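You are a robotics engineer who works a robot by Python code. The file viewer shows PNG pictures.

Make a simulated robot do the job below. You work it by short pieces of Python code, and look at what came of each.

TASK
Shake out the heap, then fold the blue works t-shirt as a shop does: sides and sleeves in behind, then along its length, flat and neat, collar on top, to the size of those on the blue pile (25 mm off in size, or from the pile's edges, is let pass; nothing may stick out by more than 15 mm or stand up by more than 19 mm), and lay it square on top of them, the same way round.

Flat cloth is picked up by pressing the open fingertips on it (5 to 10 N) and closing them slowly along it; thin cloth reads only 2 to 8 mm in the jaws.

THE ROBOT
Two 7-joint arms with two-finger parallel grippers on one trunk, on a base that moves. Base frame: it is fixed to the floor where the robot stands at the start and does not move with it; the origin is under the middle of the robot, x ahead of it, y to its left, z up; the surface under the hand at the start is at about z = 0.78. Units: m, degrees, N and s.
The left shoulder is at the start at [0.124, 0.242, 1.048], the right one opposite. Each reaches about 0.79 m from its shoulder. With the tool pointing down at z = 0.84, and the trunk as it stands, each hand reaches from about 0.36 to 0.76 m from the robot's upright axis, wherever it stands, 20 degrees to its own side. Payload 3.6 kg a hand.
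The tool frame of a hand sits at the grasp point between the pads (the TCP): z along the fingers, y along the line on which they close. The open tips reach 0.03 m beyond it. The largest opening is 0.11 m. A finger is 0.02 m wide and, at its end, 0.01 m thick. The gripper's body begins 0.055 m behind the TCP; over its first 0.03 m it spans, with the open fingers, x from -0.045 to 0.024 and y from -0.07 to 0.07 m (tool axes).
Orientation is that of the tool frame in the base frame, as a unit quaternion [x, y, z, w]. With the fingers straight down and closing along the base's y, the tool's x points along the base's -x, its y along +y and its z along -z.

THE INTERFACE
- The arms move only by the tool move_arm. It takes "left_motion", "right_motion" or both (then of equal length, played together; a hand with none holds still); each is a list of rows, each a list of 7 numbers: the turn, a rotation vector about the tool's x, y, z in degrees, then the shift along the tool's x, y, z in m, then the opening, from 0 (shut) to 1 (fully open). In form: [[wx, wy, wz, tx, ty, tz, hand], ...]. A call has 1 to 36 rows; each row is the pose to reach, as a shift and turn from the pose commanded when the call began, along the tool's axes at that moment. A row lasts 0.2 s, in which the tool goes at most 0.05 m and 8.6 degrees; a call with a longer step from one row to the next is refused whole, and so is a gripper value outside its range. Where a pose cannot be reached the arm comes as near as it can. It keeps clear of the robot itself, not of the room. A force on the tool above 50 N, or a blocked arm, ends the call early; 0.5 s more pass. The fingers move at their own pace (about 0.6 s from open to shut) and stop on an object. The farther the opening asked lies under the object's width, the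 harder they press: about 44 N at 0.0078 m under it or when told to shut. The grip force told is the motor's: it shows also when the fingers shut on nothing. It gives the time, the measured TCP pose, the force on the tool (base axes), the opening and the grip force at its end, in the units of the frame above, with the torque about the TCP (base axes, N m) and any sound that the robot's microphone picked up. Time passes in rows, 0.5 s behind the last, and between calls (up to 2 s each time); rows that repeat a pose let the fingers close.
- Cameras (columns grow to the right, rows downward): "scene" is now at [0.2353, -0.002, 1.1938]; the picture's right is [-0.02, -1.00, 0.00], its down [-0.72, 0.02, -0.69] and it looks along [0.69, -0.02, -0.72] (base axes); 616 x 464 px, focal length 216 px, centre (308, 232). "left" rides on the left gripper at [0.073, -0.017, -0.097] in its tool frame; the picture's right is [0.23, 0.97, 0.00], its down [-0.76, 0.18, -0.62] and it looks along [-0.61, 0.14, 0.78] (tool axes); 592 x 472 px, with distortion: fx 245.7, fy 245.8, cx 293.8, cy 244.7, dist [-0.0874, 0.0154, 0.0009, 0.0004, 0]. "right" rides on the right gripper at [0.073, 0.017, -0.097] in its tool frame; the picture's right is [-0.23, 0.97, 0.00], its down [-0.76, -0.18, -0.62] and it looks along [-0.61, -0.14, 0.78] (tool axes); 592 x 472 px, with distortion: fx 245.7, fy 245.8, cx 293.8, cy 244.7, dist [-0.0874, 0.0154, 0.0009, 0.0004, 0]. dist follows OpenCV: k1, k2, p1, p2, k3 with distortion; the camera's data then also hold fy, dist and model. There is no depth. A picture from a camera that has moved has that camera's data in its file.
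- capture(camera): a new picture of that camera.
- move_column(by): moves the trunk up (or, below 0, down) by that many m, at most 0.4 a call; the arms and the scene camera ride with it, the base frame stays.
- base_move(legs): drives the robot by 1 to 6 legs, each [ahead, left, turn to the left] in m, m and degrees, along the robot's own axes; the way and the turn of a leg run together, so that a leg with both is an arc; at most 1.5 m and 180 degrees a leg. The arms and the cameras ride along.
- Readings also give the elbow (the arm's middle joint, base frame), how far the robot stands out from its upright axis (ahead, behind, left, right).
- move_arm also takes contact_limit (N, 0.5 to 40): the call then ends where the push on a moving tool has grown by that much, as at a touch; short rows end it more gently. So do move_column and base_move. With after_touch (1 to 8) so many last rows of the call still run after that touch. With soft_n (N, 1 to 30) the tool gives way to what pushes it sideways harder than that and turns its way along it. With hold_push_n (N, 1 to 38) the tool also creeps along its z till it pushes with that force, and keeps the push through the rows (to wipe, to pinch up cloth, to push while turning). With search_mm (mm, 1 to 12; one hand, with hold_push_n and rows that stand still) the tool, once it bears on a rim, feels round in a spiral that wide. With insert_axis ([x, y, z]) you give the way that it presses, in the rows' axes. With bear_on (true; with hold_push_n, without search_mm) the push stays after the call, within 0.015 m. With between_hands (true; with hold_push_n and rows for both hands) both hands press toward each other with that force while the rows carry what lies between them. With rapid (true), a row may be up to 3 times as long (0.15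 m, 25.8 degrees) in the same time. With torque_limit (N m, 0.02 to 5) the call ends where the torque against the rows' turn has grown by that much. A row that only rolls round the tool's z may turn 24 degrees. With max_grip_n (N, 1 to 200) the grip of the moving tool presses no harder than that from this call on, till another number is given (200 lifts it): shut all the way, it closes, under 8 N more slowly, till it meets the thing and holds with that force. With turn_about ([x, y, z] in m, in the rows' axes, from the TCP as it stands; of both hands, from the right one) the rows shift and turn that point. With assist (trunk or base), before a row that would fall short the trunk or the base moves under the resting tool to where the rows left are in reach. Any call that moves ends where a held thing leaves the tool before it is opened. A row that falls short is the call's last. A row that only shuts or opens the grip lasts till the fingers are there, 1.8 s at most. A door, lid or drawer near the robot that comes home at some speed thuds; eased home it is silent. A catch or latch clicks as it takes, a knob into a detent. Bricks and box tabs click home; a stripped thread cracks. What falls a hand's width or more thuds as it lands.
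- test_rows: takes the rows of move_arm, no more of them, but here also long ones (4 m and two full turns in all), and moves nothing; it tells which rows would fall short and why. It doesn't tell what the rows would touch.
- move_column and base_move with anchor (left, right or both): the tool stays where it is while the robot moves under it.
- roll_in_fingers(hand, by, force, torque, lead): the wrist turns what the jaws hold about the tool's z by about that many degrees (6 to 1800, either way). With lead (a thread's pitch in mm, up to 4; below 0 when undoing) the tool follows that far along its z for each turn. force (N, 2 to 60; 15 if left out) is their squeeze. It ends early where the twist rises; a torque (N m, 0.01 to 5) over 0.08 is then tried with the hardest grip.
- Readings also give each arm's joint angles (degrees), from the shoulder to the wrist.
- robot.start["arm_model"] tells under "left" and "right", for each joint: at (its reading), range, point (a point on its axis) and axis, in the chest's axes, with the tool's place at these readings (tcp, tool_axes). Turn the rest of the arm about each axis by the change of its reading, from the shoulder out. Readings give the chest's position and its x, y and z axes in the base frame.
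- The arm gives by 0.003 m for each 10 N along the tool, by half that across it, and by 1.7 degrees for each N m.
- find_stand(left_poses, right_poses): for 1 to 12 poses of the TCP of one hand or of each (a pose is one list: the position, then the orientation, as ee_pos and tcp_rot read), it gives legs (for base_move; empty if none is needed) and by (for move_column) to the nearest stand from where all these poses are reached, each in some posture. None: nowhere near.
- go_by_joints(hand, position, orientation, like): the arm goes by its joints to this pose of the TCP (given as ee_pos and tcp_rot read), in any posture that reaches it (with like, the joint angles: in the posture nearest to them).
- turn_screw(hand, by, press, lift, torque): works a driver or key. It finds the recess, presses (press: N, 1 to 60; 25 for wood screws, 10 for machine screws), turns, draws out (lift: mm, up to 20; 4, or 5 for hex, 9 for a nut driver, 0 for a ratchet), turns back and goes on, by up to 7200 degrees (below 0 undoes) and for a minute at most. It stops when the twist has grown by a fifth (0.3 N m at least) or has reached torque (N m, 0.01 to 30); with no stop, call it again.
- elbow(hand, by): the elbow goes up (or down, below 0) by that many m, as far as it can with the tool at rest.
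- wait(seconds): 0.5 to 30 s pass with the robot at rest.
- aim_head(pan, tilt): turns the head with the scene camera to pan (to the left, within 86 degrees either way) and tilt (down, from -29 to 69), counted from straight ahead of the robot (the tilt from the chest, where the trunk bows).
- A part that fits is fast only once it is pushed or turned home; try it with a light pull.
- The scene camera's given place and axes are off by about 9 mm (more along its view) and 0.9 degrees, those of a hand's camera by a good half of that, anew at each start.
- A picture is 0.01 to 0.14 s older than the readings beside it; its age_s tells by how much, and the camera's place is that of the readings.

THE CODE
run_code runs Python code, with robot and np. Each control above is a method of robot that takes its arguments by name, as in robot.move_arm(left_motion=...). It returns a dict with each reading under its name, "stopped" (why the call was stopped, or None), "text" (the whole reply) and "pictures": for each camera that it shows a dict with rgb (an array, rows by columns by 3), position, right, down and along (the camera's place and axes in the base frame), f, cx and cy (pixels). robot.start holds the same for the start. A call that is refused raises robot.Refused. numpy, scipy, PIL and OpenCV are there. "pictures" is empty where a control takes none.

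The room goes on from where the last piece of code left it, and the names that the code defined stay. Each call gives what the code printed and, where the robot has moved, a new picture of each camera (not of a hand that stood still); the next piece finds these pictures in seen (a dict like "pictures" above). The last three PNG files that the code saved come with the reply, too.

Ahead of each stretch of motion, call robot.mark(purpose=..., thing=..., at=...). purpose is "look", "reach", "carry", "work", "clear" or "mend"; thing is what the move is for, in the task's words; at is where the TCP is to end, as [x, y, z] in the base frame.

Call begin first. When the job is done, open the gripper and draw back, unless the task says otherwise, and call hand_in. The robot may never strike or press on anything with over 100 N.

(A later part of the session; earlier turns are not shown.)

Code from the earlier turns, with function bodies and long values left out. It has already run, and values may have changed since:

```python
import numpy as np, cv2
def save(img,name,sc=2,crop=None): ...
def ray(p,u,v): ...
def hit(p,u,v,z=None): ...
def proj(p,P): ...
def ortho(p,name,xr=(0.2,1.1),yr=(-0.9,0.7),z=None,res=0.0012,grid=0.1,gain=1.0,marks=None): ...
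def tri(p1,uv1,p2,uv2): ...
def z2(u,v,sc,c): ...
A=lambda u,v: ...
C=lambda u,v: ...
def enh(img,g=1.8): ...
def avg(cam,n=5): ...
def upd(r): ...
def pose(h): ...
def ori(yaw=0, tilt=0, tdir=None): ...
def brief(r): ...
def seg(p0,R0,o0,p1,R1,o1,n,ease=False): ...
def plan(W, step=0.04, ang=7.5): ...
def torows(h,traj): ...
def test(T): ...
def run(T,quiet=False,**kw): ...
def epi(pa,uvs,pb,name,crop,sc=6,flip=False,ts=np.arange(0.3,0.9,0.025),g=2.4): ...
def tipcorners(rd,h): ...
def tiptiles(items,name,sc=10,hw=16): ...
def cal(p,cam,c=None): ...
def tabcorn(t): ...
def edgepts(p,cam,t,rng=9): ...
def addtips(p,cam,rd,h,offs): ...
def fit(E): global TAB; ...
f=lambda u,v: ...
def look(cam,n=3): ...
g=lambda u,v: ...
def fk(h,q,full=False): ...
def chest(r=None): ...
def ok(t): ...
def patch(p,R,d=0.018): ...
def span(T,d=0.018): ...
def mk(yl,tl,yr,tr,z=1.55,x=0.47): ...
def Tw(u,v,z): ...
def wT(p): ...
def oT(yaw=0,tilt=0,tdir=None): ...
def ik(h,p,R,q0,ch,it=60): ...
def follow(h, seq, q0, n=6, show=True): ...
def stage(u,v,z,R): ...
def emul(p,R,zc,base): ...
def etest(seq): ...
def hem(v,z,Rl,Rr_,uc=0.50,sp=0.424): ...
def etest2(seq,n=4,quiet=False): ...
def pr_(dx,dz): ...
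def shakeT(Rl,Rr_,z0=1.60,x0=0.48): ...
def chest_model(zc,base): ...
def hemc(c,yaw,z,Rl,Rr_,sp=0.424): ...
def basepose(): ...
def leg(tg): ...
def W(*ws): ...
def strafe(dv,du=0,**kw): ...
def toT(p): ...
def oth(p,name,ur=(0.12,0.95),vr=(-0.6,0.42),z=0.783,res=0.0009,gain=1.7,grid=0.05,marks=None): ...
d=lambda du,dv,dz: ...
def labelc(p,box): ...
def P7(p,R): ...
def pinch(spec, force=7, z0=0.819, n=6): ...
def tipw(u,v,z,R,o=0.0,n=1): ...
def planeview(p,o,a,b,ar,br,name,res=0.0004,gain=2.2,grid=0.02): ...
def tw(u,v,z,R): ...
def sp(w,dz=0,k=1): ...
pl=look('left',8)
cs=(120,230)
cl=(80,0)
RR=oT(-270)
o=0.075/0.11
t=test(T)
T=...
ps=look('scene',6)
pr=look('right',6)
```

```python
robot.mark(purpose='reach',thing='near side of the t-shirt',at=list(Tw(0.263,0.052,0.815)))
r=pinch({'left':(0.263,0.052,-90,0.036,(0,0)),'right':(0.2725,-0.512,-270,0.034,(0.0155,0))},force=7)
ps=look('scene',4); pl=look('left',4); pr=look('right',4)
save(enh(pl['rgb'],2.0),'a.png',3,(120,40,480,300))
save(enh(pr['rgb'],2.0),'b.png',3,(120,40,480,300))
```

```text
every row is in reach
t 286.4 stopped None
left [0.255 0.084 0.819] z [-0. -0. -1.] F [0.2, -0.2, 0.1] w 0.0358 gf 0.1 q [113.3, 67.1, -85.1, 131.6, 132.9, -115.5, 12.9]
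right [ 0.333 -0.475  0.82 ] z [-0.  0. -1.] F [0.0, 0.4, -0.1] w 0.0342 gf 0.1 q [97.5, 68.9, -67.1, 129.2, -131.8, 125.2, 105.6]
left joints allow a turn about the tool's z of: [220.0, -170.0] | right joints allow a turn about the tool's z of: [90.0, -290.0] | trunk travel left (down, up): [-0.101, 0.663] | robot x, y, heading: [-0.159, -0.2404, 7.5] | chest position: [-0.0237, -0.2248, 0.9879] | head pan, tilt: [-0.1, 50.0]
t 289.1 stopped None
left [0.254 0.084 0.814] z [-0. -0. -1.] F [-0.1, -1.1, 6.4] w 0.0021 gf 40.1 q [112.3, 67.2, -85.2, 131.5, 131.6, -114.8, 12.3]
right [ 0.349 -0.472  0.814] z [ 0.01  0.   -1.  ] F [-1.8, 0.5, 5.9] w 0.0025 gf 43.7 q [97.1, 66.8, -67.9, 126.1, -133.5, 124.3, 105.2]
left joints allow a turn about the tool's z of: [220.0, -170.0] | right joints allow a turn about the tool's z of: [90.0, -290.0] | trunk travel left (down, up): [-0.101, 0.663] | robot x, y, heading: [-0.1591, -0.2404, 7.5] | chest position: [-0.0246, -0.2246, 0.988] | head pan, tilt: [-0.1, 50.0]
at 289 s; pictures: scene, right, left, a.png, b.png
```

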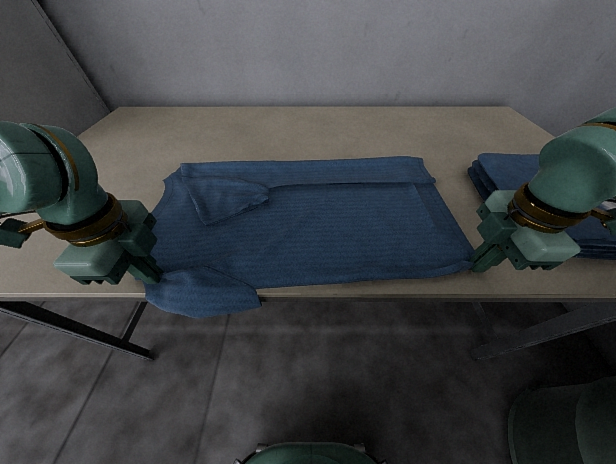

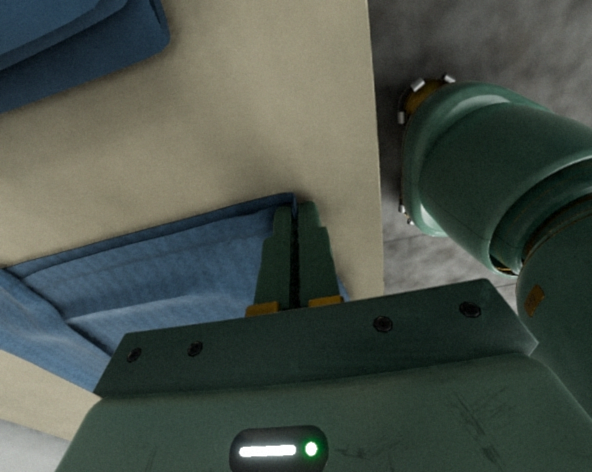

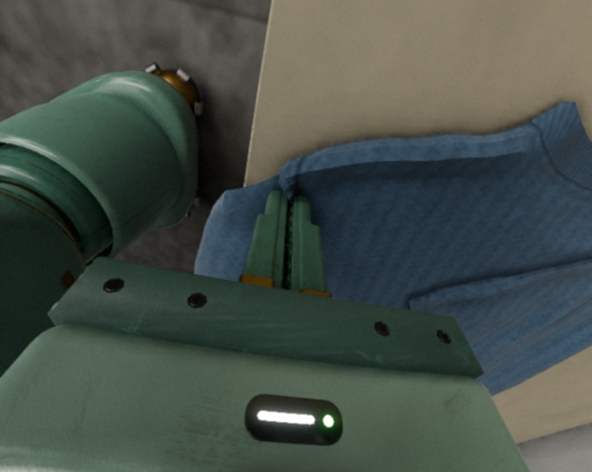

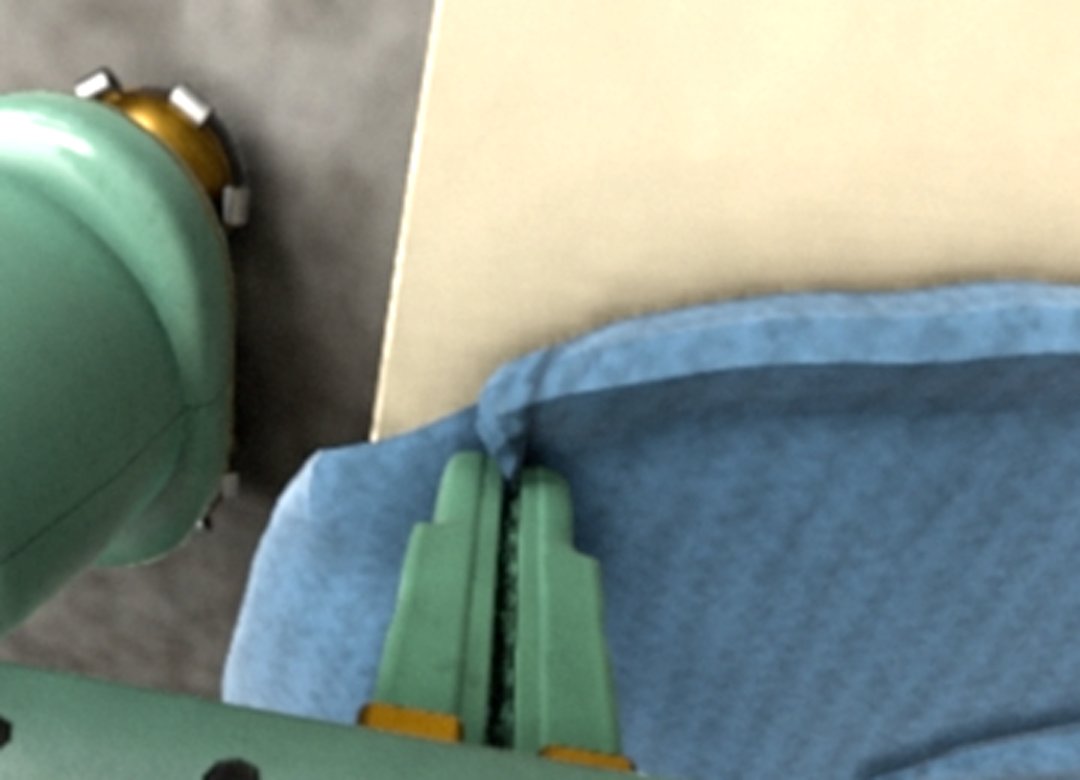

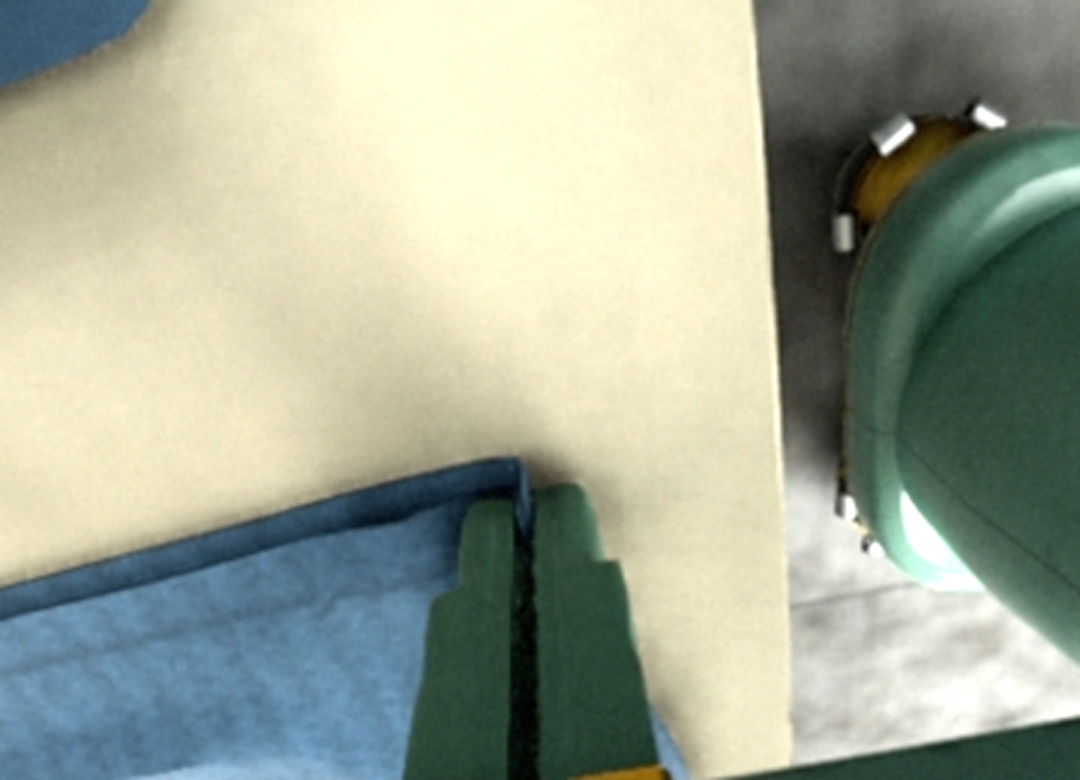

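```python
robot.mark(purpose='work',thing='near side of the t-shirt',at=list(Tw(0.40,0.062,0.83)))
L=[];Rr=[]
for a,tl in [(160,0),(130,3),(100,8),(70,14),(40,20),(18,25)]:
    c,s=np.cos(np.radians(a)),np.sin(np.radians(a));f=min(1,(180-a)/80)
    L.append(tipw(0.329+0.068*c,0.052+0.008*f+0.004*(1+c)/2,0.787+0.066*s,oT(-90,tl,180),0,2))
    Rr.append(tipw(0.365+0.076*c,-0.512-0.004*f+0.006*(1+c)/2,0.787+0.070*s,oT(-270,tl,180),0,2))
T=plan({'left':L,'right':Rr},step=0.035)
print(span(T,0.03).round(3))
t=test(T)
if ok(t): r=run(T)
ps=look('scene',6); pl=look('left',4); pr=look('right',4)
save(enh(ps['rgb'],2.2),'a.png',3,(100,120,540,360))
save(enh(pl['rgb'],2.0),'b.png',3,(60,40,500,300))
```

```text
[0.566 0.568 0.57  0.572 0.574 0.576 0.576 0.576 0.576 0.576 0.576 0.576]
every row is in reach
t 292.8 stopped None
left [0.395 0.115 0.83 ] z [-0.41 -0.05 -0.91] F [0.6, -0.1, 0.0] w 0.0021 gf 40.7 q [120.3, 38.7, -99.6, 72.0, 163.6, -138.4, -2.8]
right [ 0.511 -0.45   0.832] z [-0.43 -0.05 -0.9 ] F [0.1, 0.3, -0.4] w 0.0025 gf 44.8 q [119.4, 29.2, -101.2, 51.0, -128.7, 145.5, 54.6]
left joints allow a turn about the tool's z of: [0.0, 0.0] | right joints allow a turn about the tool's z of: [130.0, -230.0] | trunk travel left (down, up): [-0.101, 0.663] | robot x, y, heading: [-0.159, -0.2404, 7.5] | chest position: [-0.0229, -0.2244, 0.9868] | head pan, tilt: [-0.1, 50.0]
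at 293 s; pictures: scene, right, left, a.png, b.png
```

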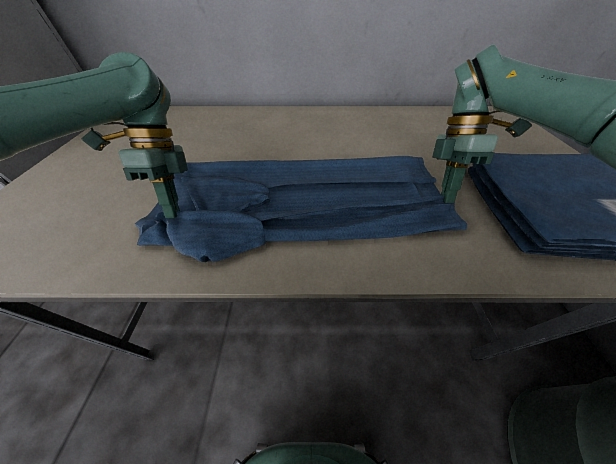

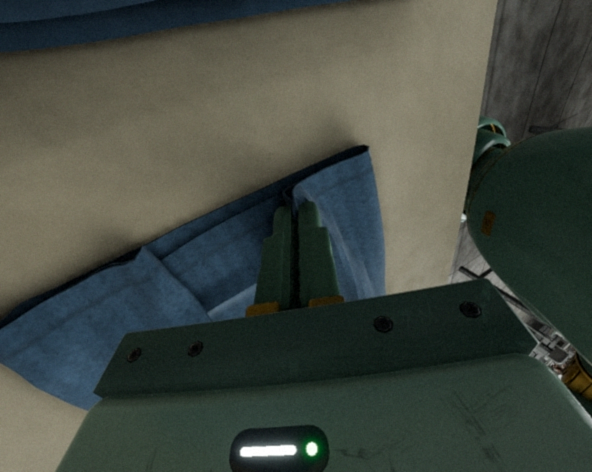

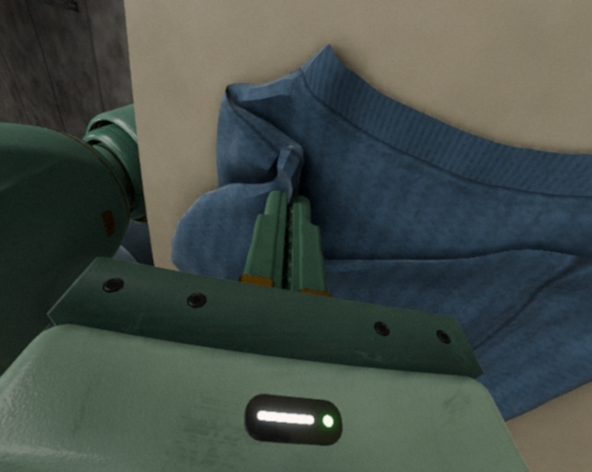

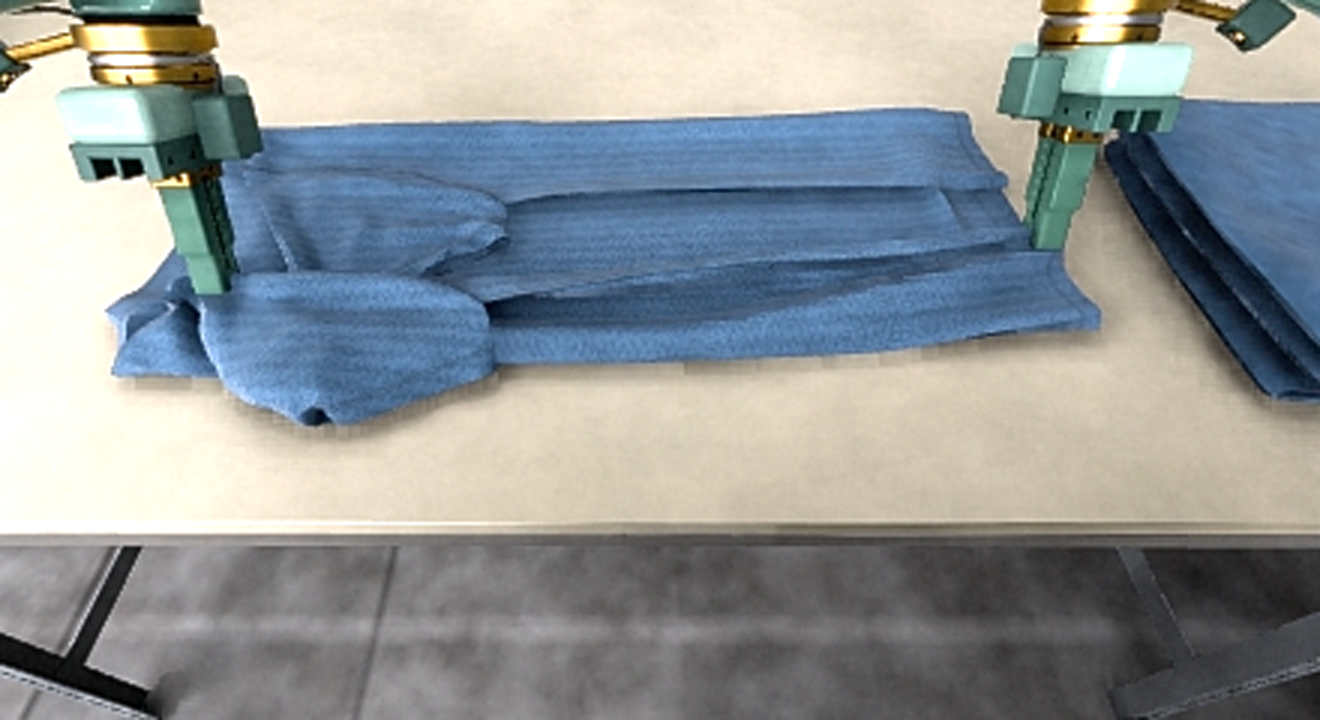

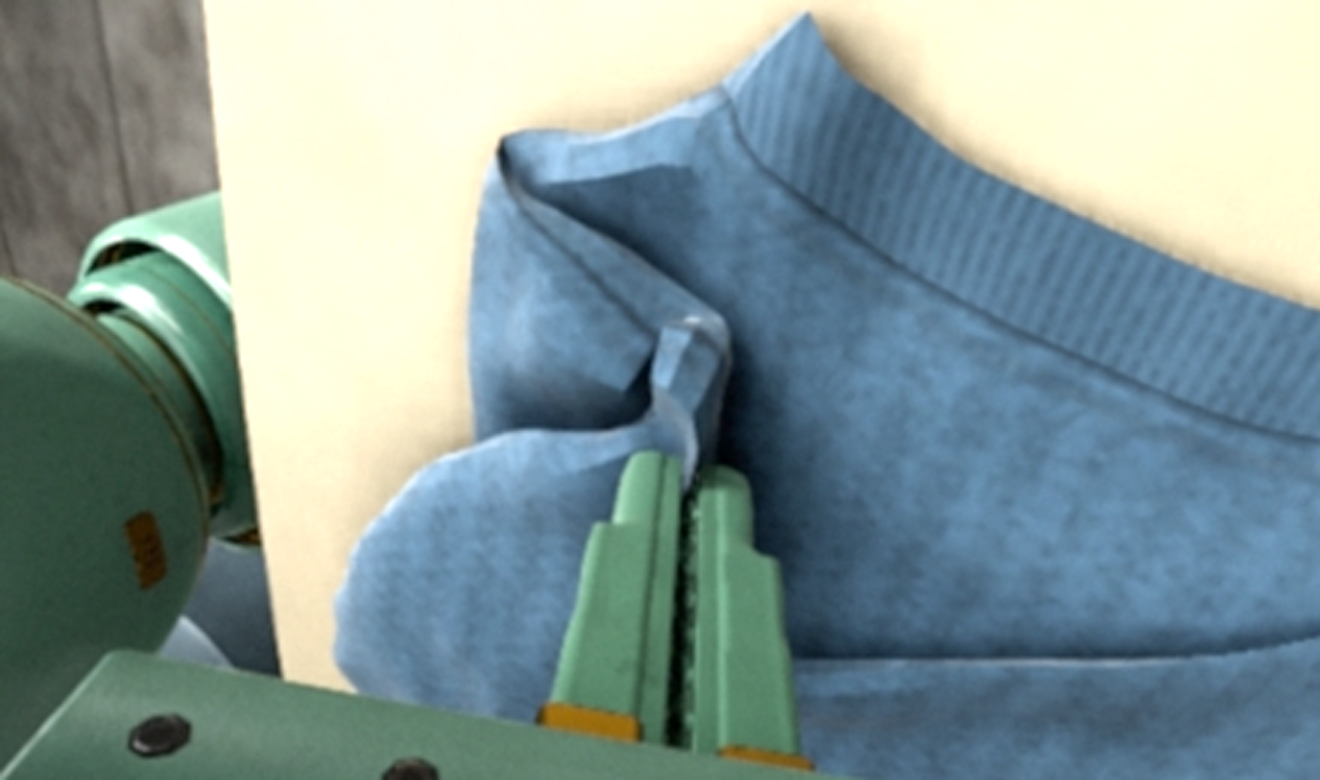

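```python
robot.mark(purpose='reach',thing='near sleeve of the t-shirt',at=list(Tw(0.30,-0.015,0.865)))
R1=oT(-90,25,180)
T=plan({'left':[tipw(0.394,0.064,0.807,R1,0.14,1),tipw(0.405,0.064,0.812,R1,0.16,2),tipw(0.39,0.05,0.85,oT(-90,12,180),0.3,2),(Tw(0.30,-0.012,0.872),oT(-90),0.05/0.11,4)]})
t=test(T)
if ok(t): r=run(T)
ps=look('scene',8); pl=look('left',8)
oth(pl,'a.png',ur=(0.22,0.5),vr=(-0.16,0.16),z=0.79,res=0.0003,gain=2.0,grid=0.02)
save(enh(pl['rgb'],2.0),'b.png',3,(100,0,540,300))
save(enh(ps['rgb'],2.4),'c.png',8,(125,185,295,285))
```

```text
left hand would fall short: row 1, 2, 3 (row 1: joint 5 at its end (1 is at the shoulder); short by 0.006 m and 1.0 degrees; another posture of the arm reaches the last pose; with assist the robot looks for a place from which the rows are in reach)
at 293 s; pictures: scene, a.png, b.png, c.png
```

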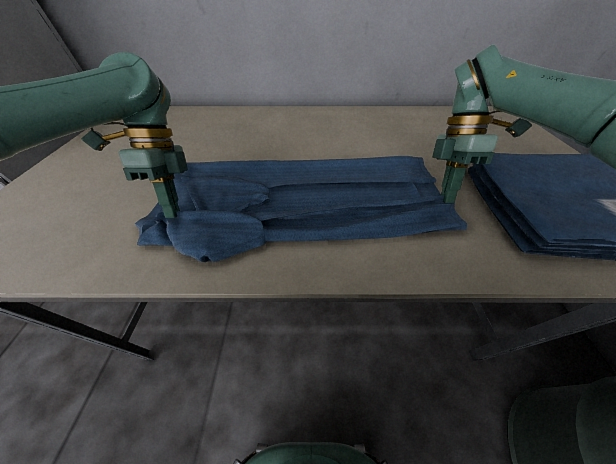

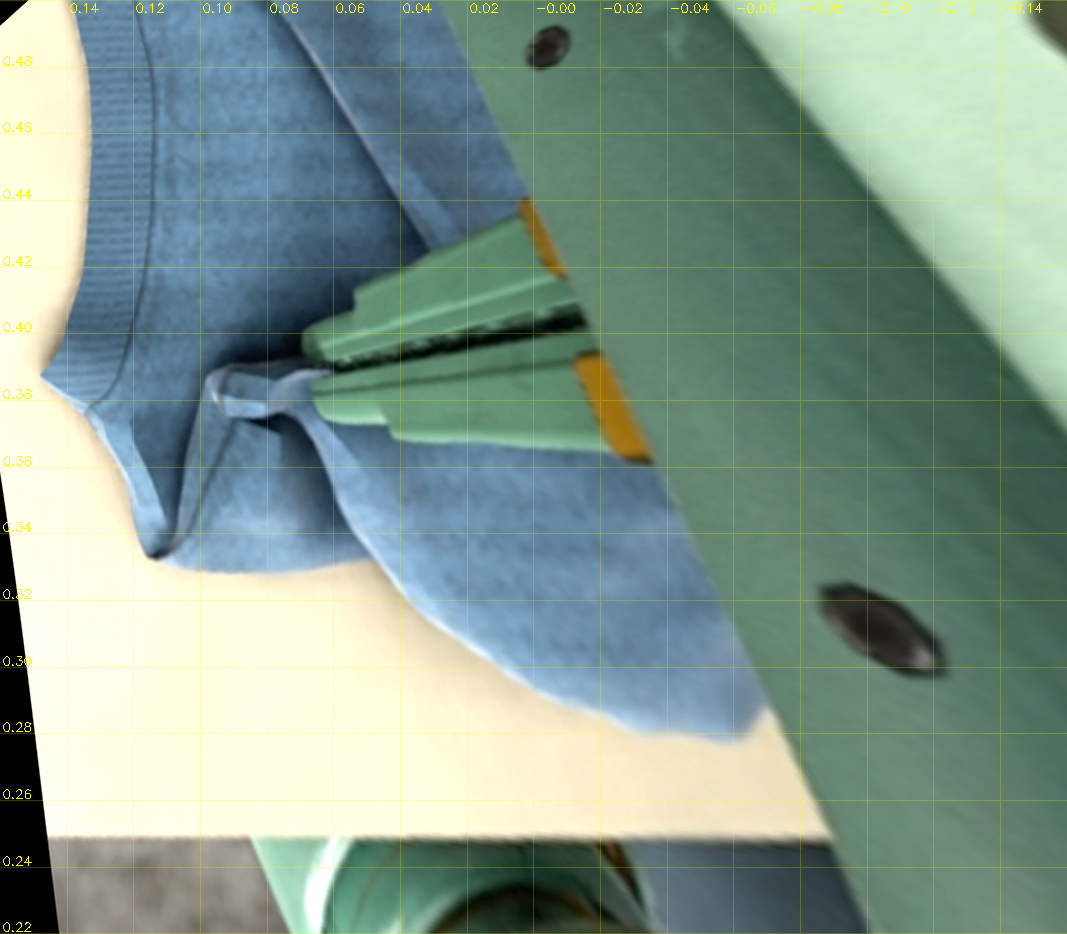

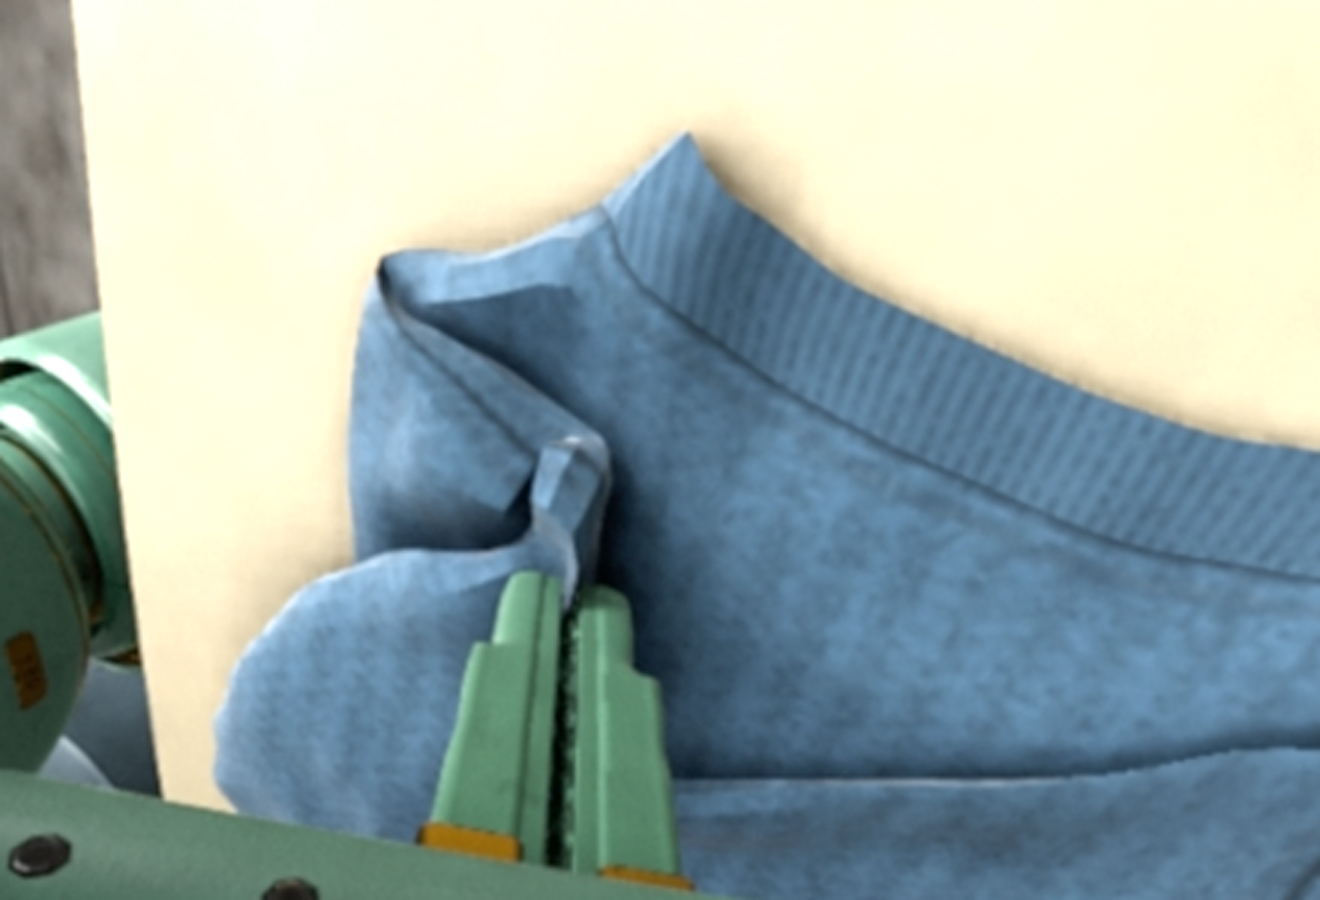

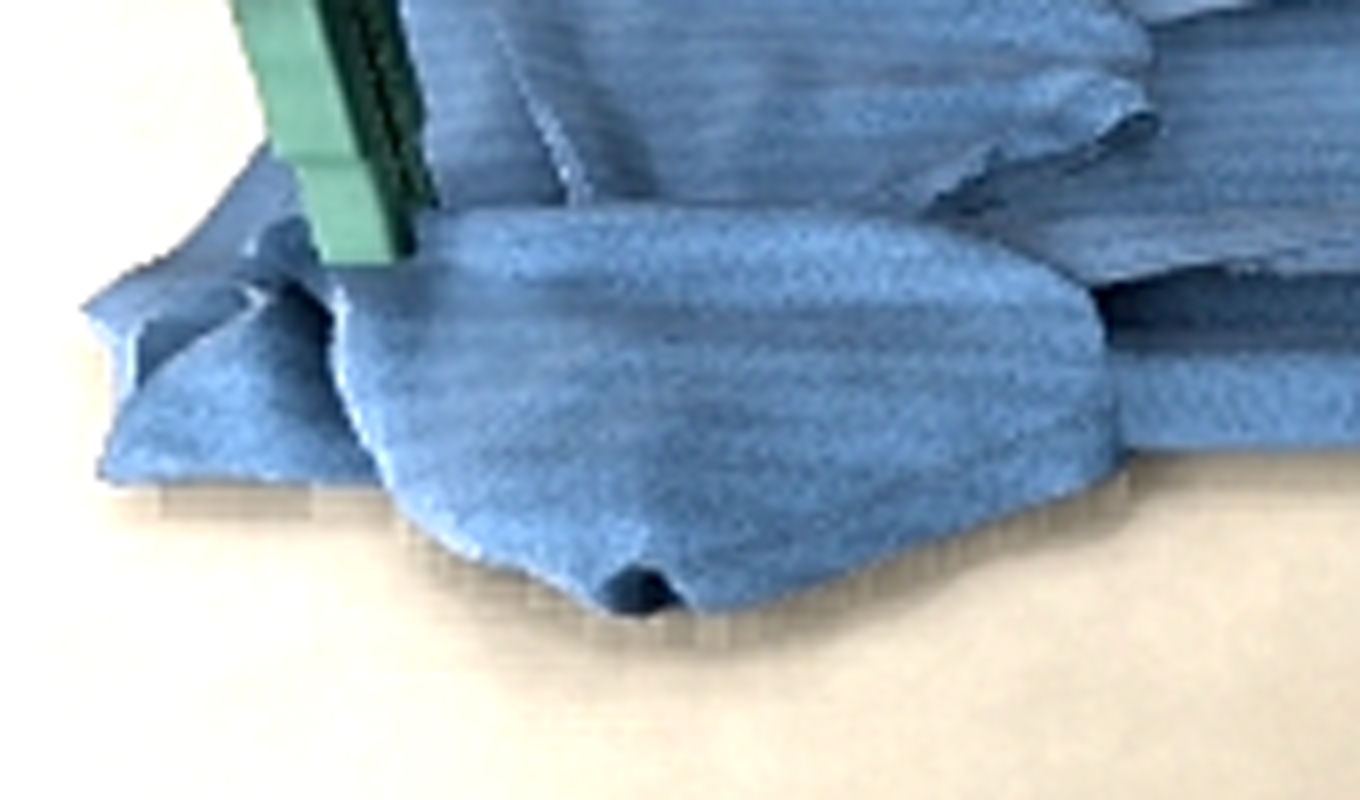

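```python
R1=oT(-90,20,180)
T=plan({'left':[tipw(0.394,0.064,0.807,R1,0.14,1),tipw(0.404,0.064,0.812,oT(-90,17,180),0.16,2),tipw(0.39,0.05,0.85,oT(-90,8,180),0.3,2),(Tw(0.295,-0.012,0.872),oT(-90),0.06/0.11,4)]})
t=test(T)
if ok(t): r=run(T)
ps=look('scene',8); pl=look('left',8)
oth(pl,'a.png',ur=(0.22,0.5),vr=(-0.16,0.16),z=0.79,res=0.0003,gain=2.0,grid=0.02)
save(enh(pl['rgb'],2.0),'b.png',3,(100,0,540,300))
save(enh(ps['rgb'],2.4),'c.png',8,(125,185,295,285))
```

```text
every row is in reach
t 295.7 stopped None
left [0.296 0.024 0.875] z [-0.01  0.   -1.  ] F [0.5, 0.0, -0.2] w 0.0601 gf 0.1 q [127.2, 51.2, -90.7, 121.8, 143.1, -116.5, 20.0]
right [ 0.511 -0.449  0.832] z [-0.42 -0.05 -0.9 ] F [0.0, 0.6, -0.5] w 0.0025 gf 44.0 q [119.2, 29.2, -101.0, 51.2, -128.8, 145.2, 54.9]
left joints allow a turn about the tool's z of: [220.0, -180.0] | trunk travel left (down, up): [-0.101, 0.663] | robot x, y, heading: [-0.159, -0.2404, 7.5] | chest position: [-0.0233, -0.2244, 0.9872] | head pan, tilt: [-0.1, 50.0]
at 296 s; pictures: scene, left, a.png, b.png, c.png
```

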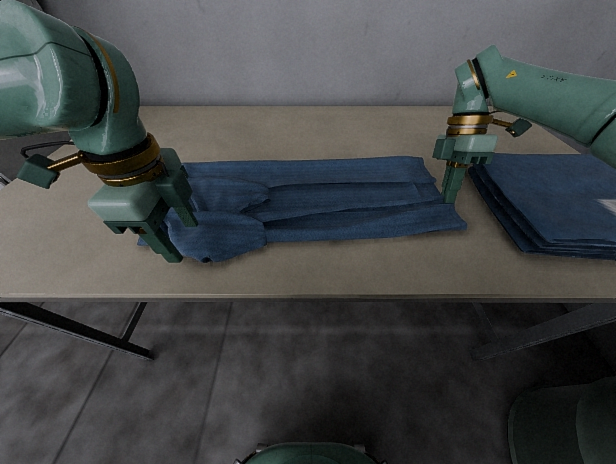

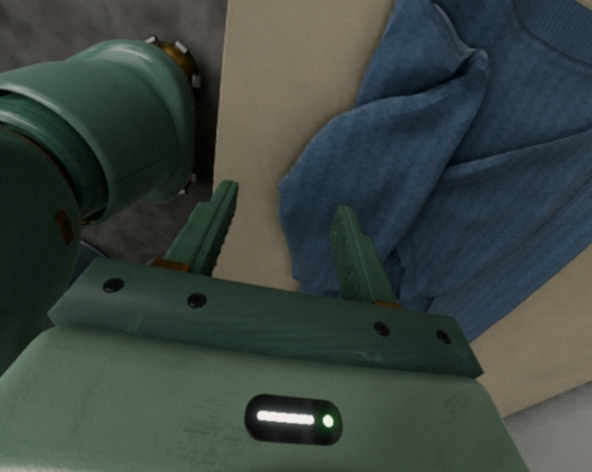

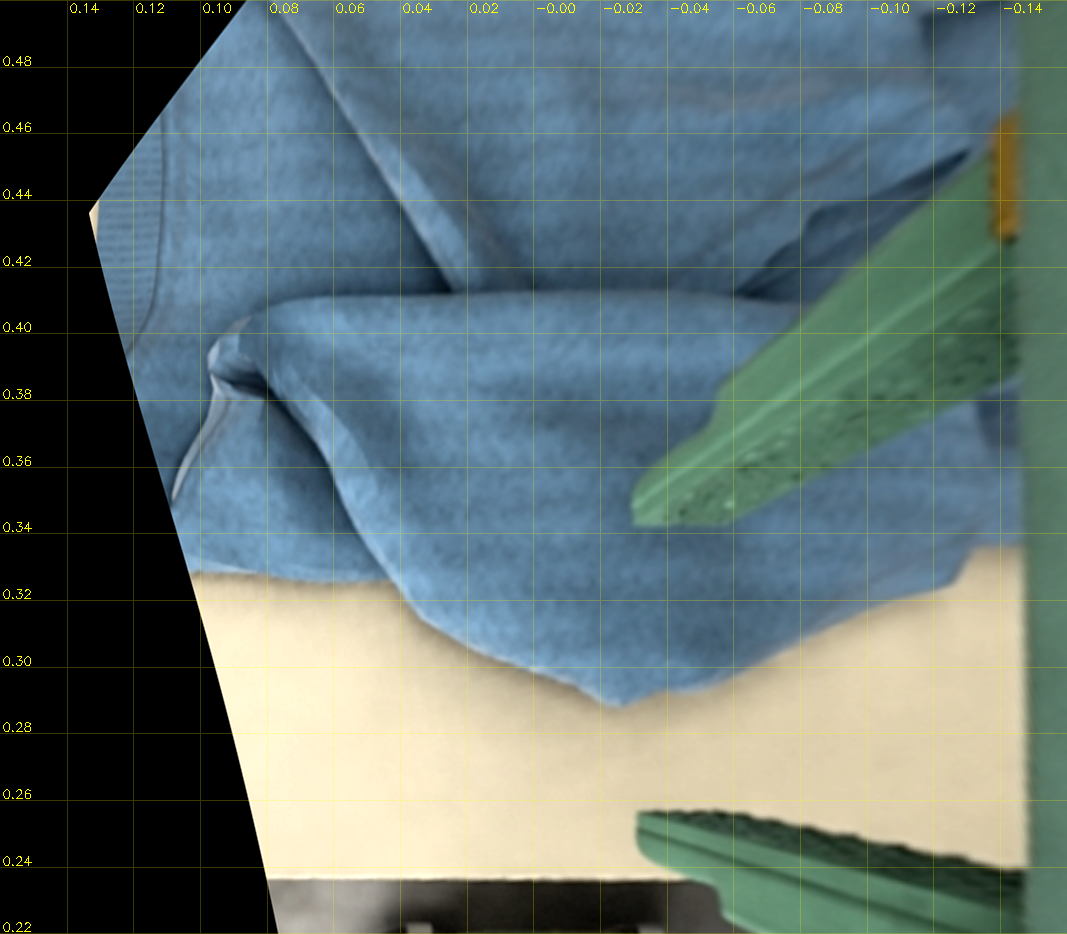

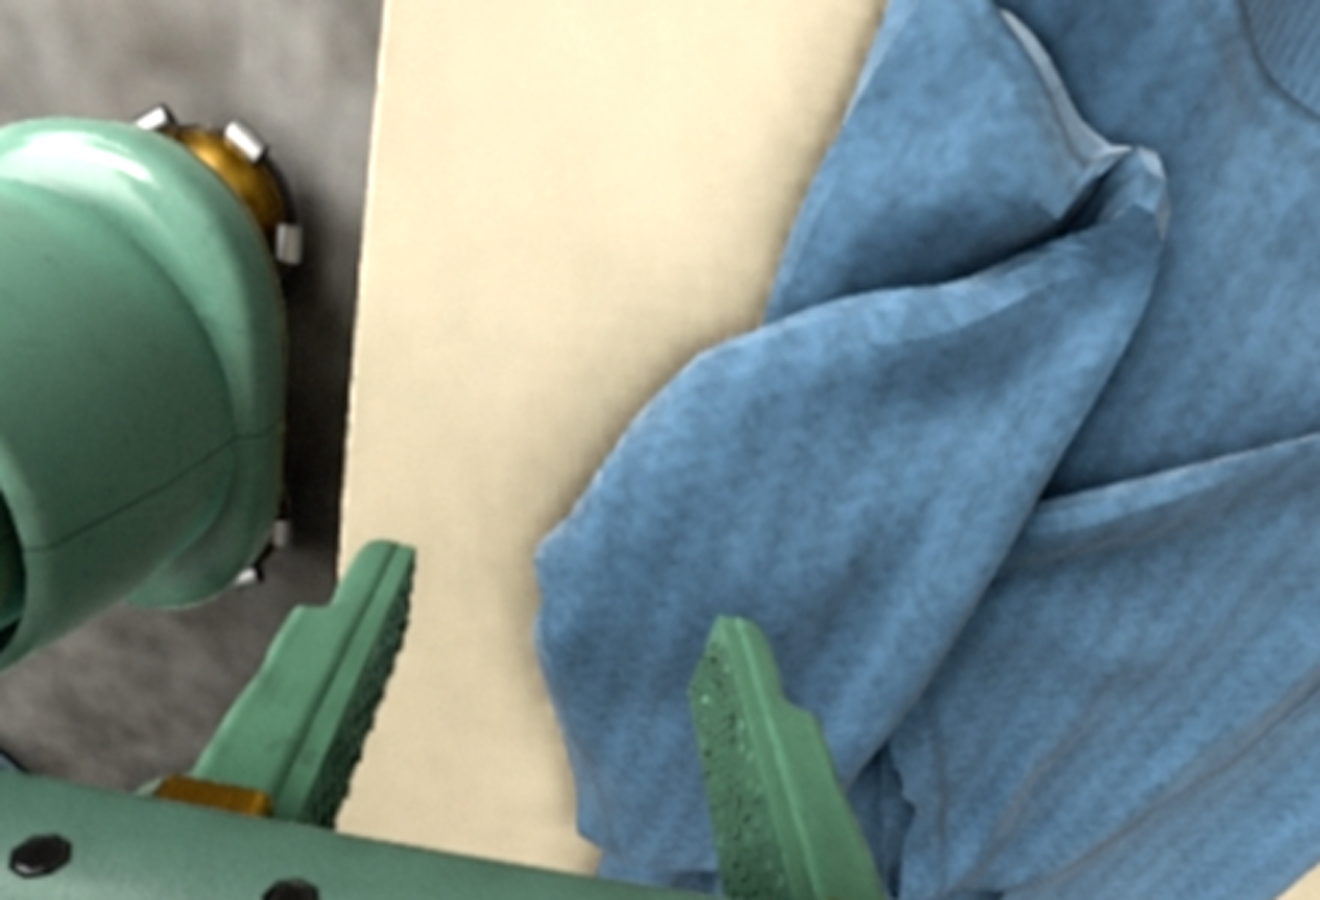

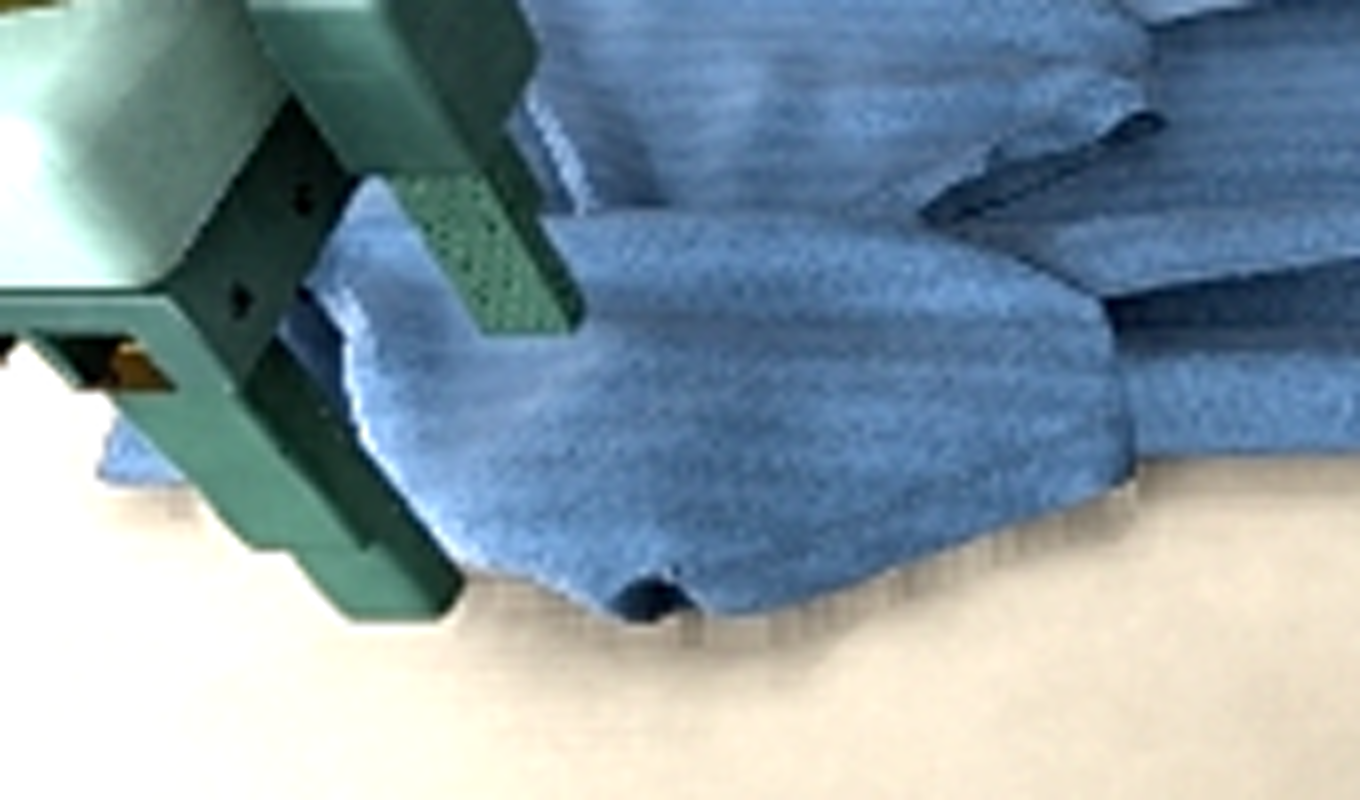

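```python
robot.mark(purpose='reach',thing='near sleeve of the t-shirt',at=list(Tw(0.313,-0.012,0.815)))
r=pinch({'left':(0.294,-0.012,-90,0.042,(0.0195,0))},force=6)
ps=look('scene',4); pl=look('left',4)
save(enh(pl['rgb'],2.0),'b.png',3,(100,0,540,300))
save(enh(ps['rgb'],2.4),'c.png',8,(125,185,295,285))
```

```text
every row is in reach
t 296.7 stopped None
left [0.293 0.024 0.819] z [-0. -0. -1.] F [0.5, 0.1, 0.4] w 0.0421 gf 0.0 q [118.1, 52.7, -90.9, 124.8, 131.3, -110.9, 17.6]
right [ 0.511 -0.449  0.832] z [-0.42 -0.05 -0.9 ] F [-0.1, 0.5, 0.1] w 0.0025 gf 43.9 q [119.2, 29.2, -101.0, 51.2, -128.8, 145.2, 54.9]
left joints allow a turn about the tool's z of: [220.0, -180.0] | trunk travel left (down, up): [-0.101, 0.663] | robot x, y, heading: [-0.159, -0.2404, 7.5] | chest position: [-0.0233, -0.2245, 0.9872] | head pan, tilt: [-0.1, 50.0]
t 299.7 stopped None
left [0.312 0.027 0.816] z [ 0. -0. -1.] F [-0.7, 0.3, 6.2] w 0.0028 gf 38.3 q [116.9, 51.1, -90.7, 120.6, 130.0, -110.9, 15.5]
right [ 0.51  -0.449  0.832] z [-0.42 -0.05 -0.9 ] F [-0.3, 0.4, -0.1] w 0.0025 gf 44.3 q [119.2, 29.2, -101.0, 51.2, -128.8, 145.2, 54.9]
left joints allow a turn about the tool's z of: [220.0, -180.0] | trunk travel left (down, up): [-0.101, 0.663] | robot x, y, heading: [-0.1591, -0.2404, 7.5] | chest position: [-0.024, -0.2246, 0.9875] | head pan, tilt: [-0.1, 50.0]
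at 300 s; pictures: scene, left, b.png, c.png
```

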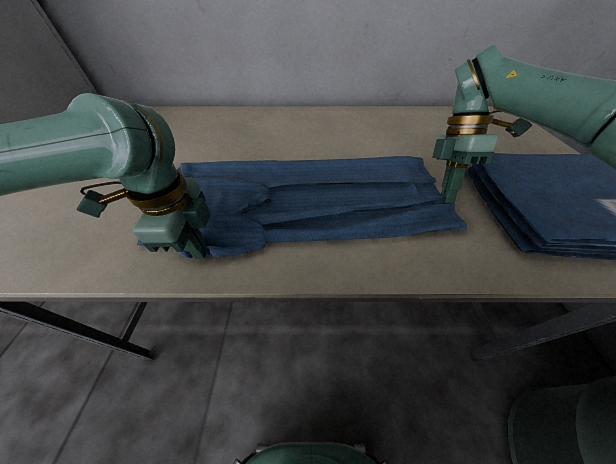

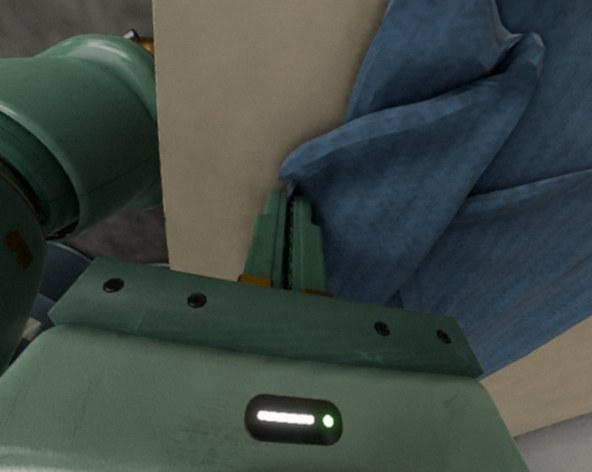

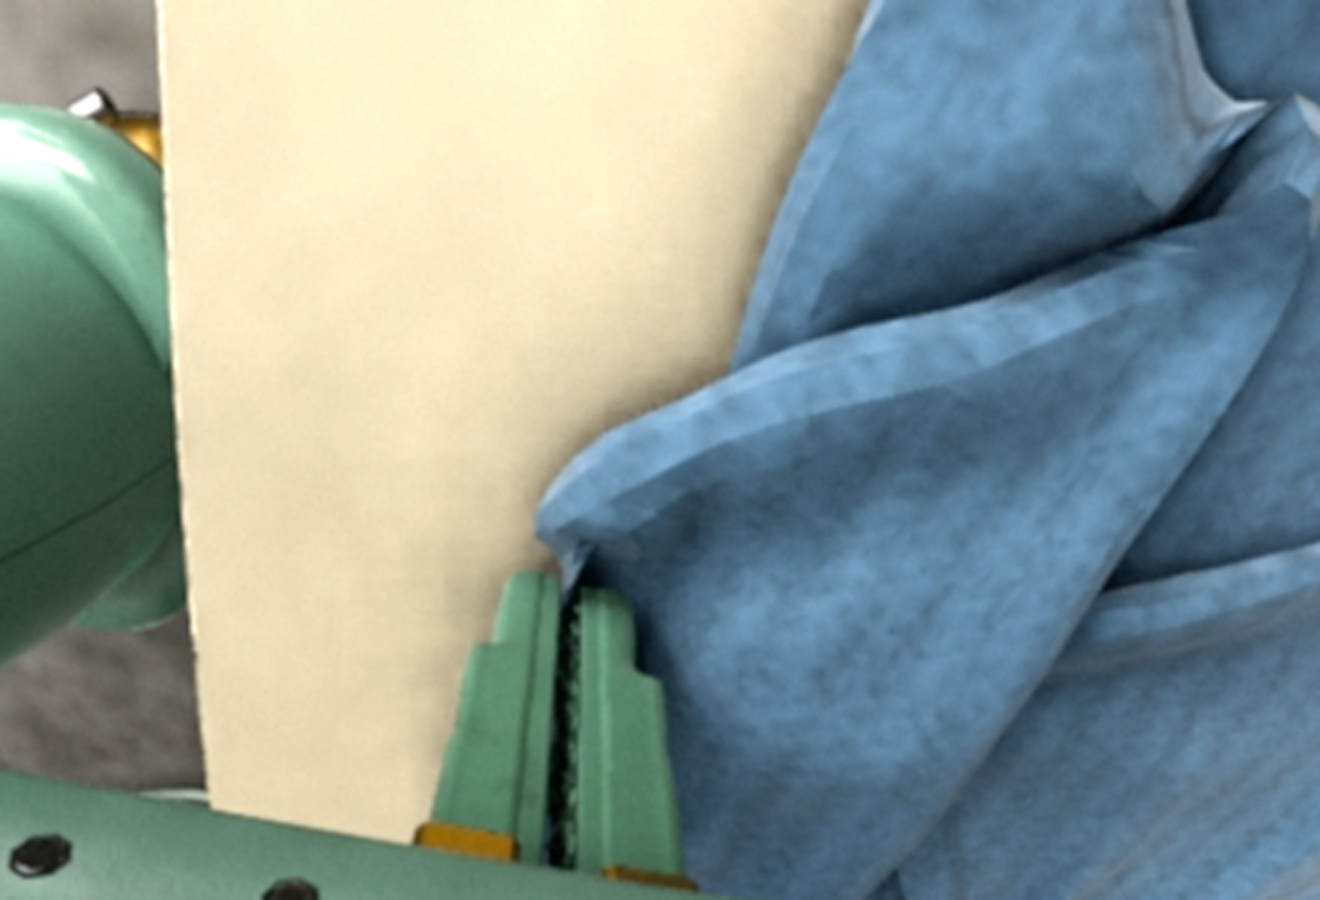

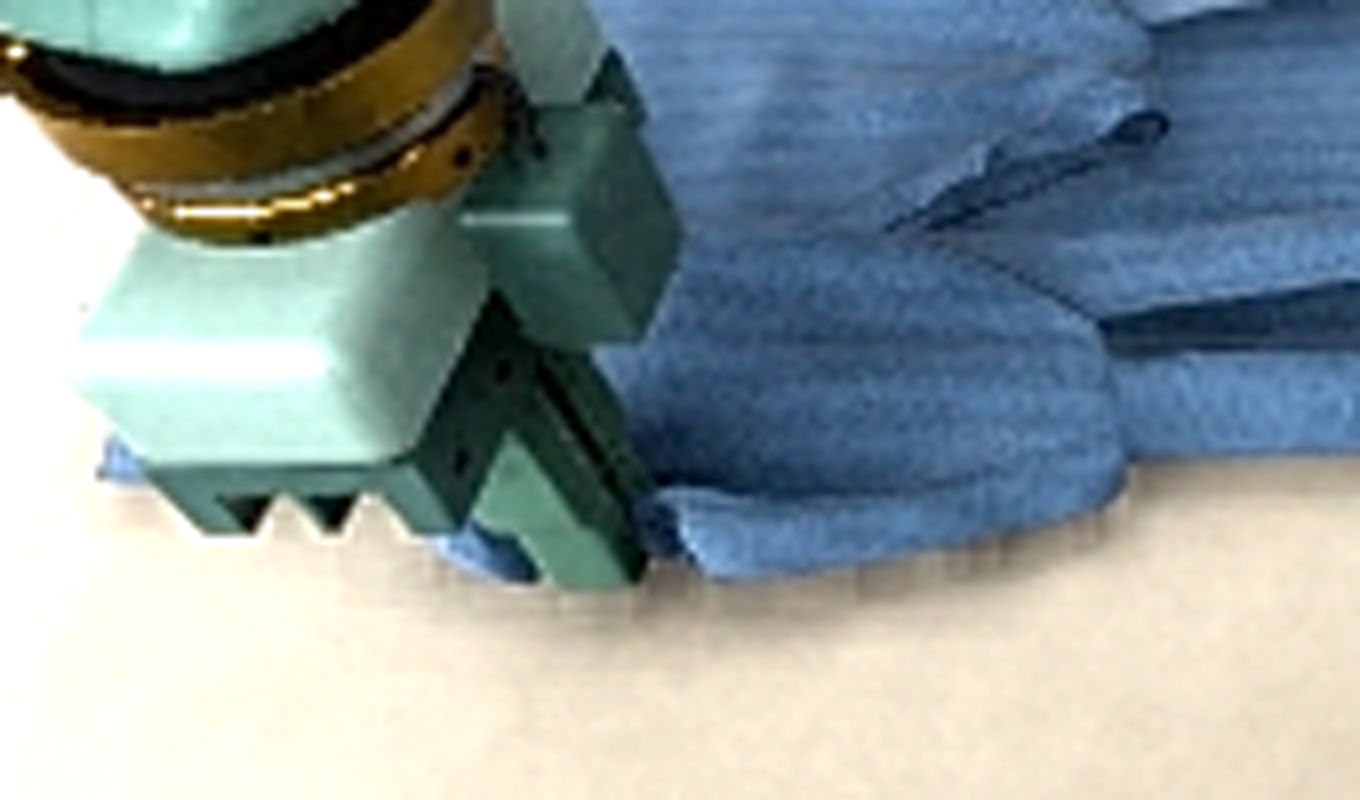

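```python
robot.mark(purpose='work',thing='near sleeve of the t-shirt',at=list(Tw(0.525,0.0,0.84)))
R0=oT(-90)
T=plan({'left':[tipw(0.322,-0.012,0.85,R0,0,2),tipw(0.36,-0.01,0.915,R0,0,3),tipw(0.42,-0.006,0.935,R0,0,3)],
        'right':[(None,None,0),tipw(0.432,-0.510,0.82,oT(-270,22,180),0,1),tipw(0.425,-0.512,0.83,oT(-270,20,180),0,1)]},step=0.035)
print(span(T,0.03).round(3))
t=test(T)
if ok(t): r=run(T)
ps=look('scene',6); pl=look('left',4)
save(enh(pl['rgb'],2.0),'b.png',3,(100,0,540,300))
save(enh(ps['rgb'],2.4),'c.png',6,(110,120,340,270))
```

```text
[0.512 0.513 0.512 0.513 0.514 0.514 0.515 0.517]
every row is in reach
t 301.8 stopped None
left [0.418 0.046 0.963] z [ 0.  0. -1.] F [0.2, 0.1, -0.4] w 0.0028 gf 37.4 q [133.6, 36.4, -90.9, 83.5, 153.1, -130.2, 6.0]
right [ 0.497 -0.454  0.857] z [-0.34 -0.04 -0.94] F [-0.1, 0.5, -0.4] w 0.0025 gf 43.9 q [121.2, 36.2, -95.9, 64.0, -129.5, 143.1, 63.3]
left joints allow a turn about the tool's z of: [200.0, -190.0] | right joints allow a turn about the tool's z of: [120.0, -240.0] | trunk travel left (down, up): [-0.101, 0.663] | robot x, y, heading: [-0.159, -0.2404, 7.5] | chest position: [-0.0234, -0.2243, 0.9874] | head pan, tilt: [-0.1, 50.0]
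at 303 s; pictures: scene, right, left, b.png, c.png
```

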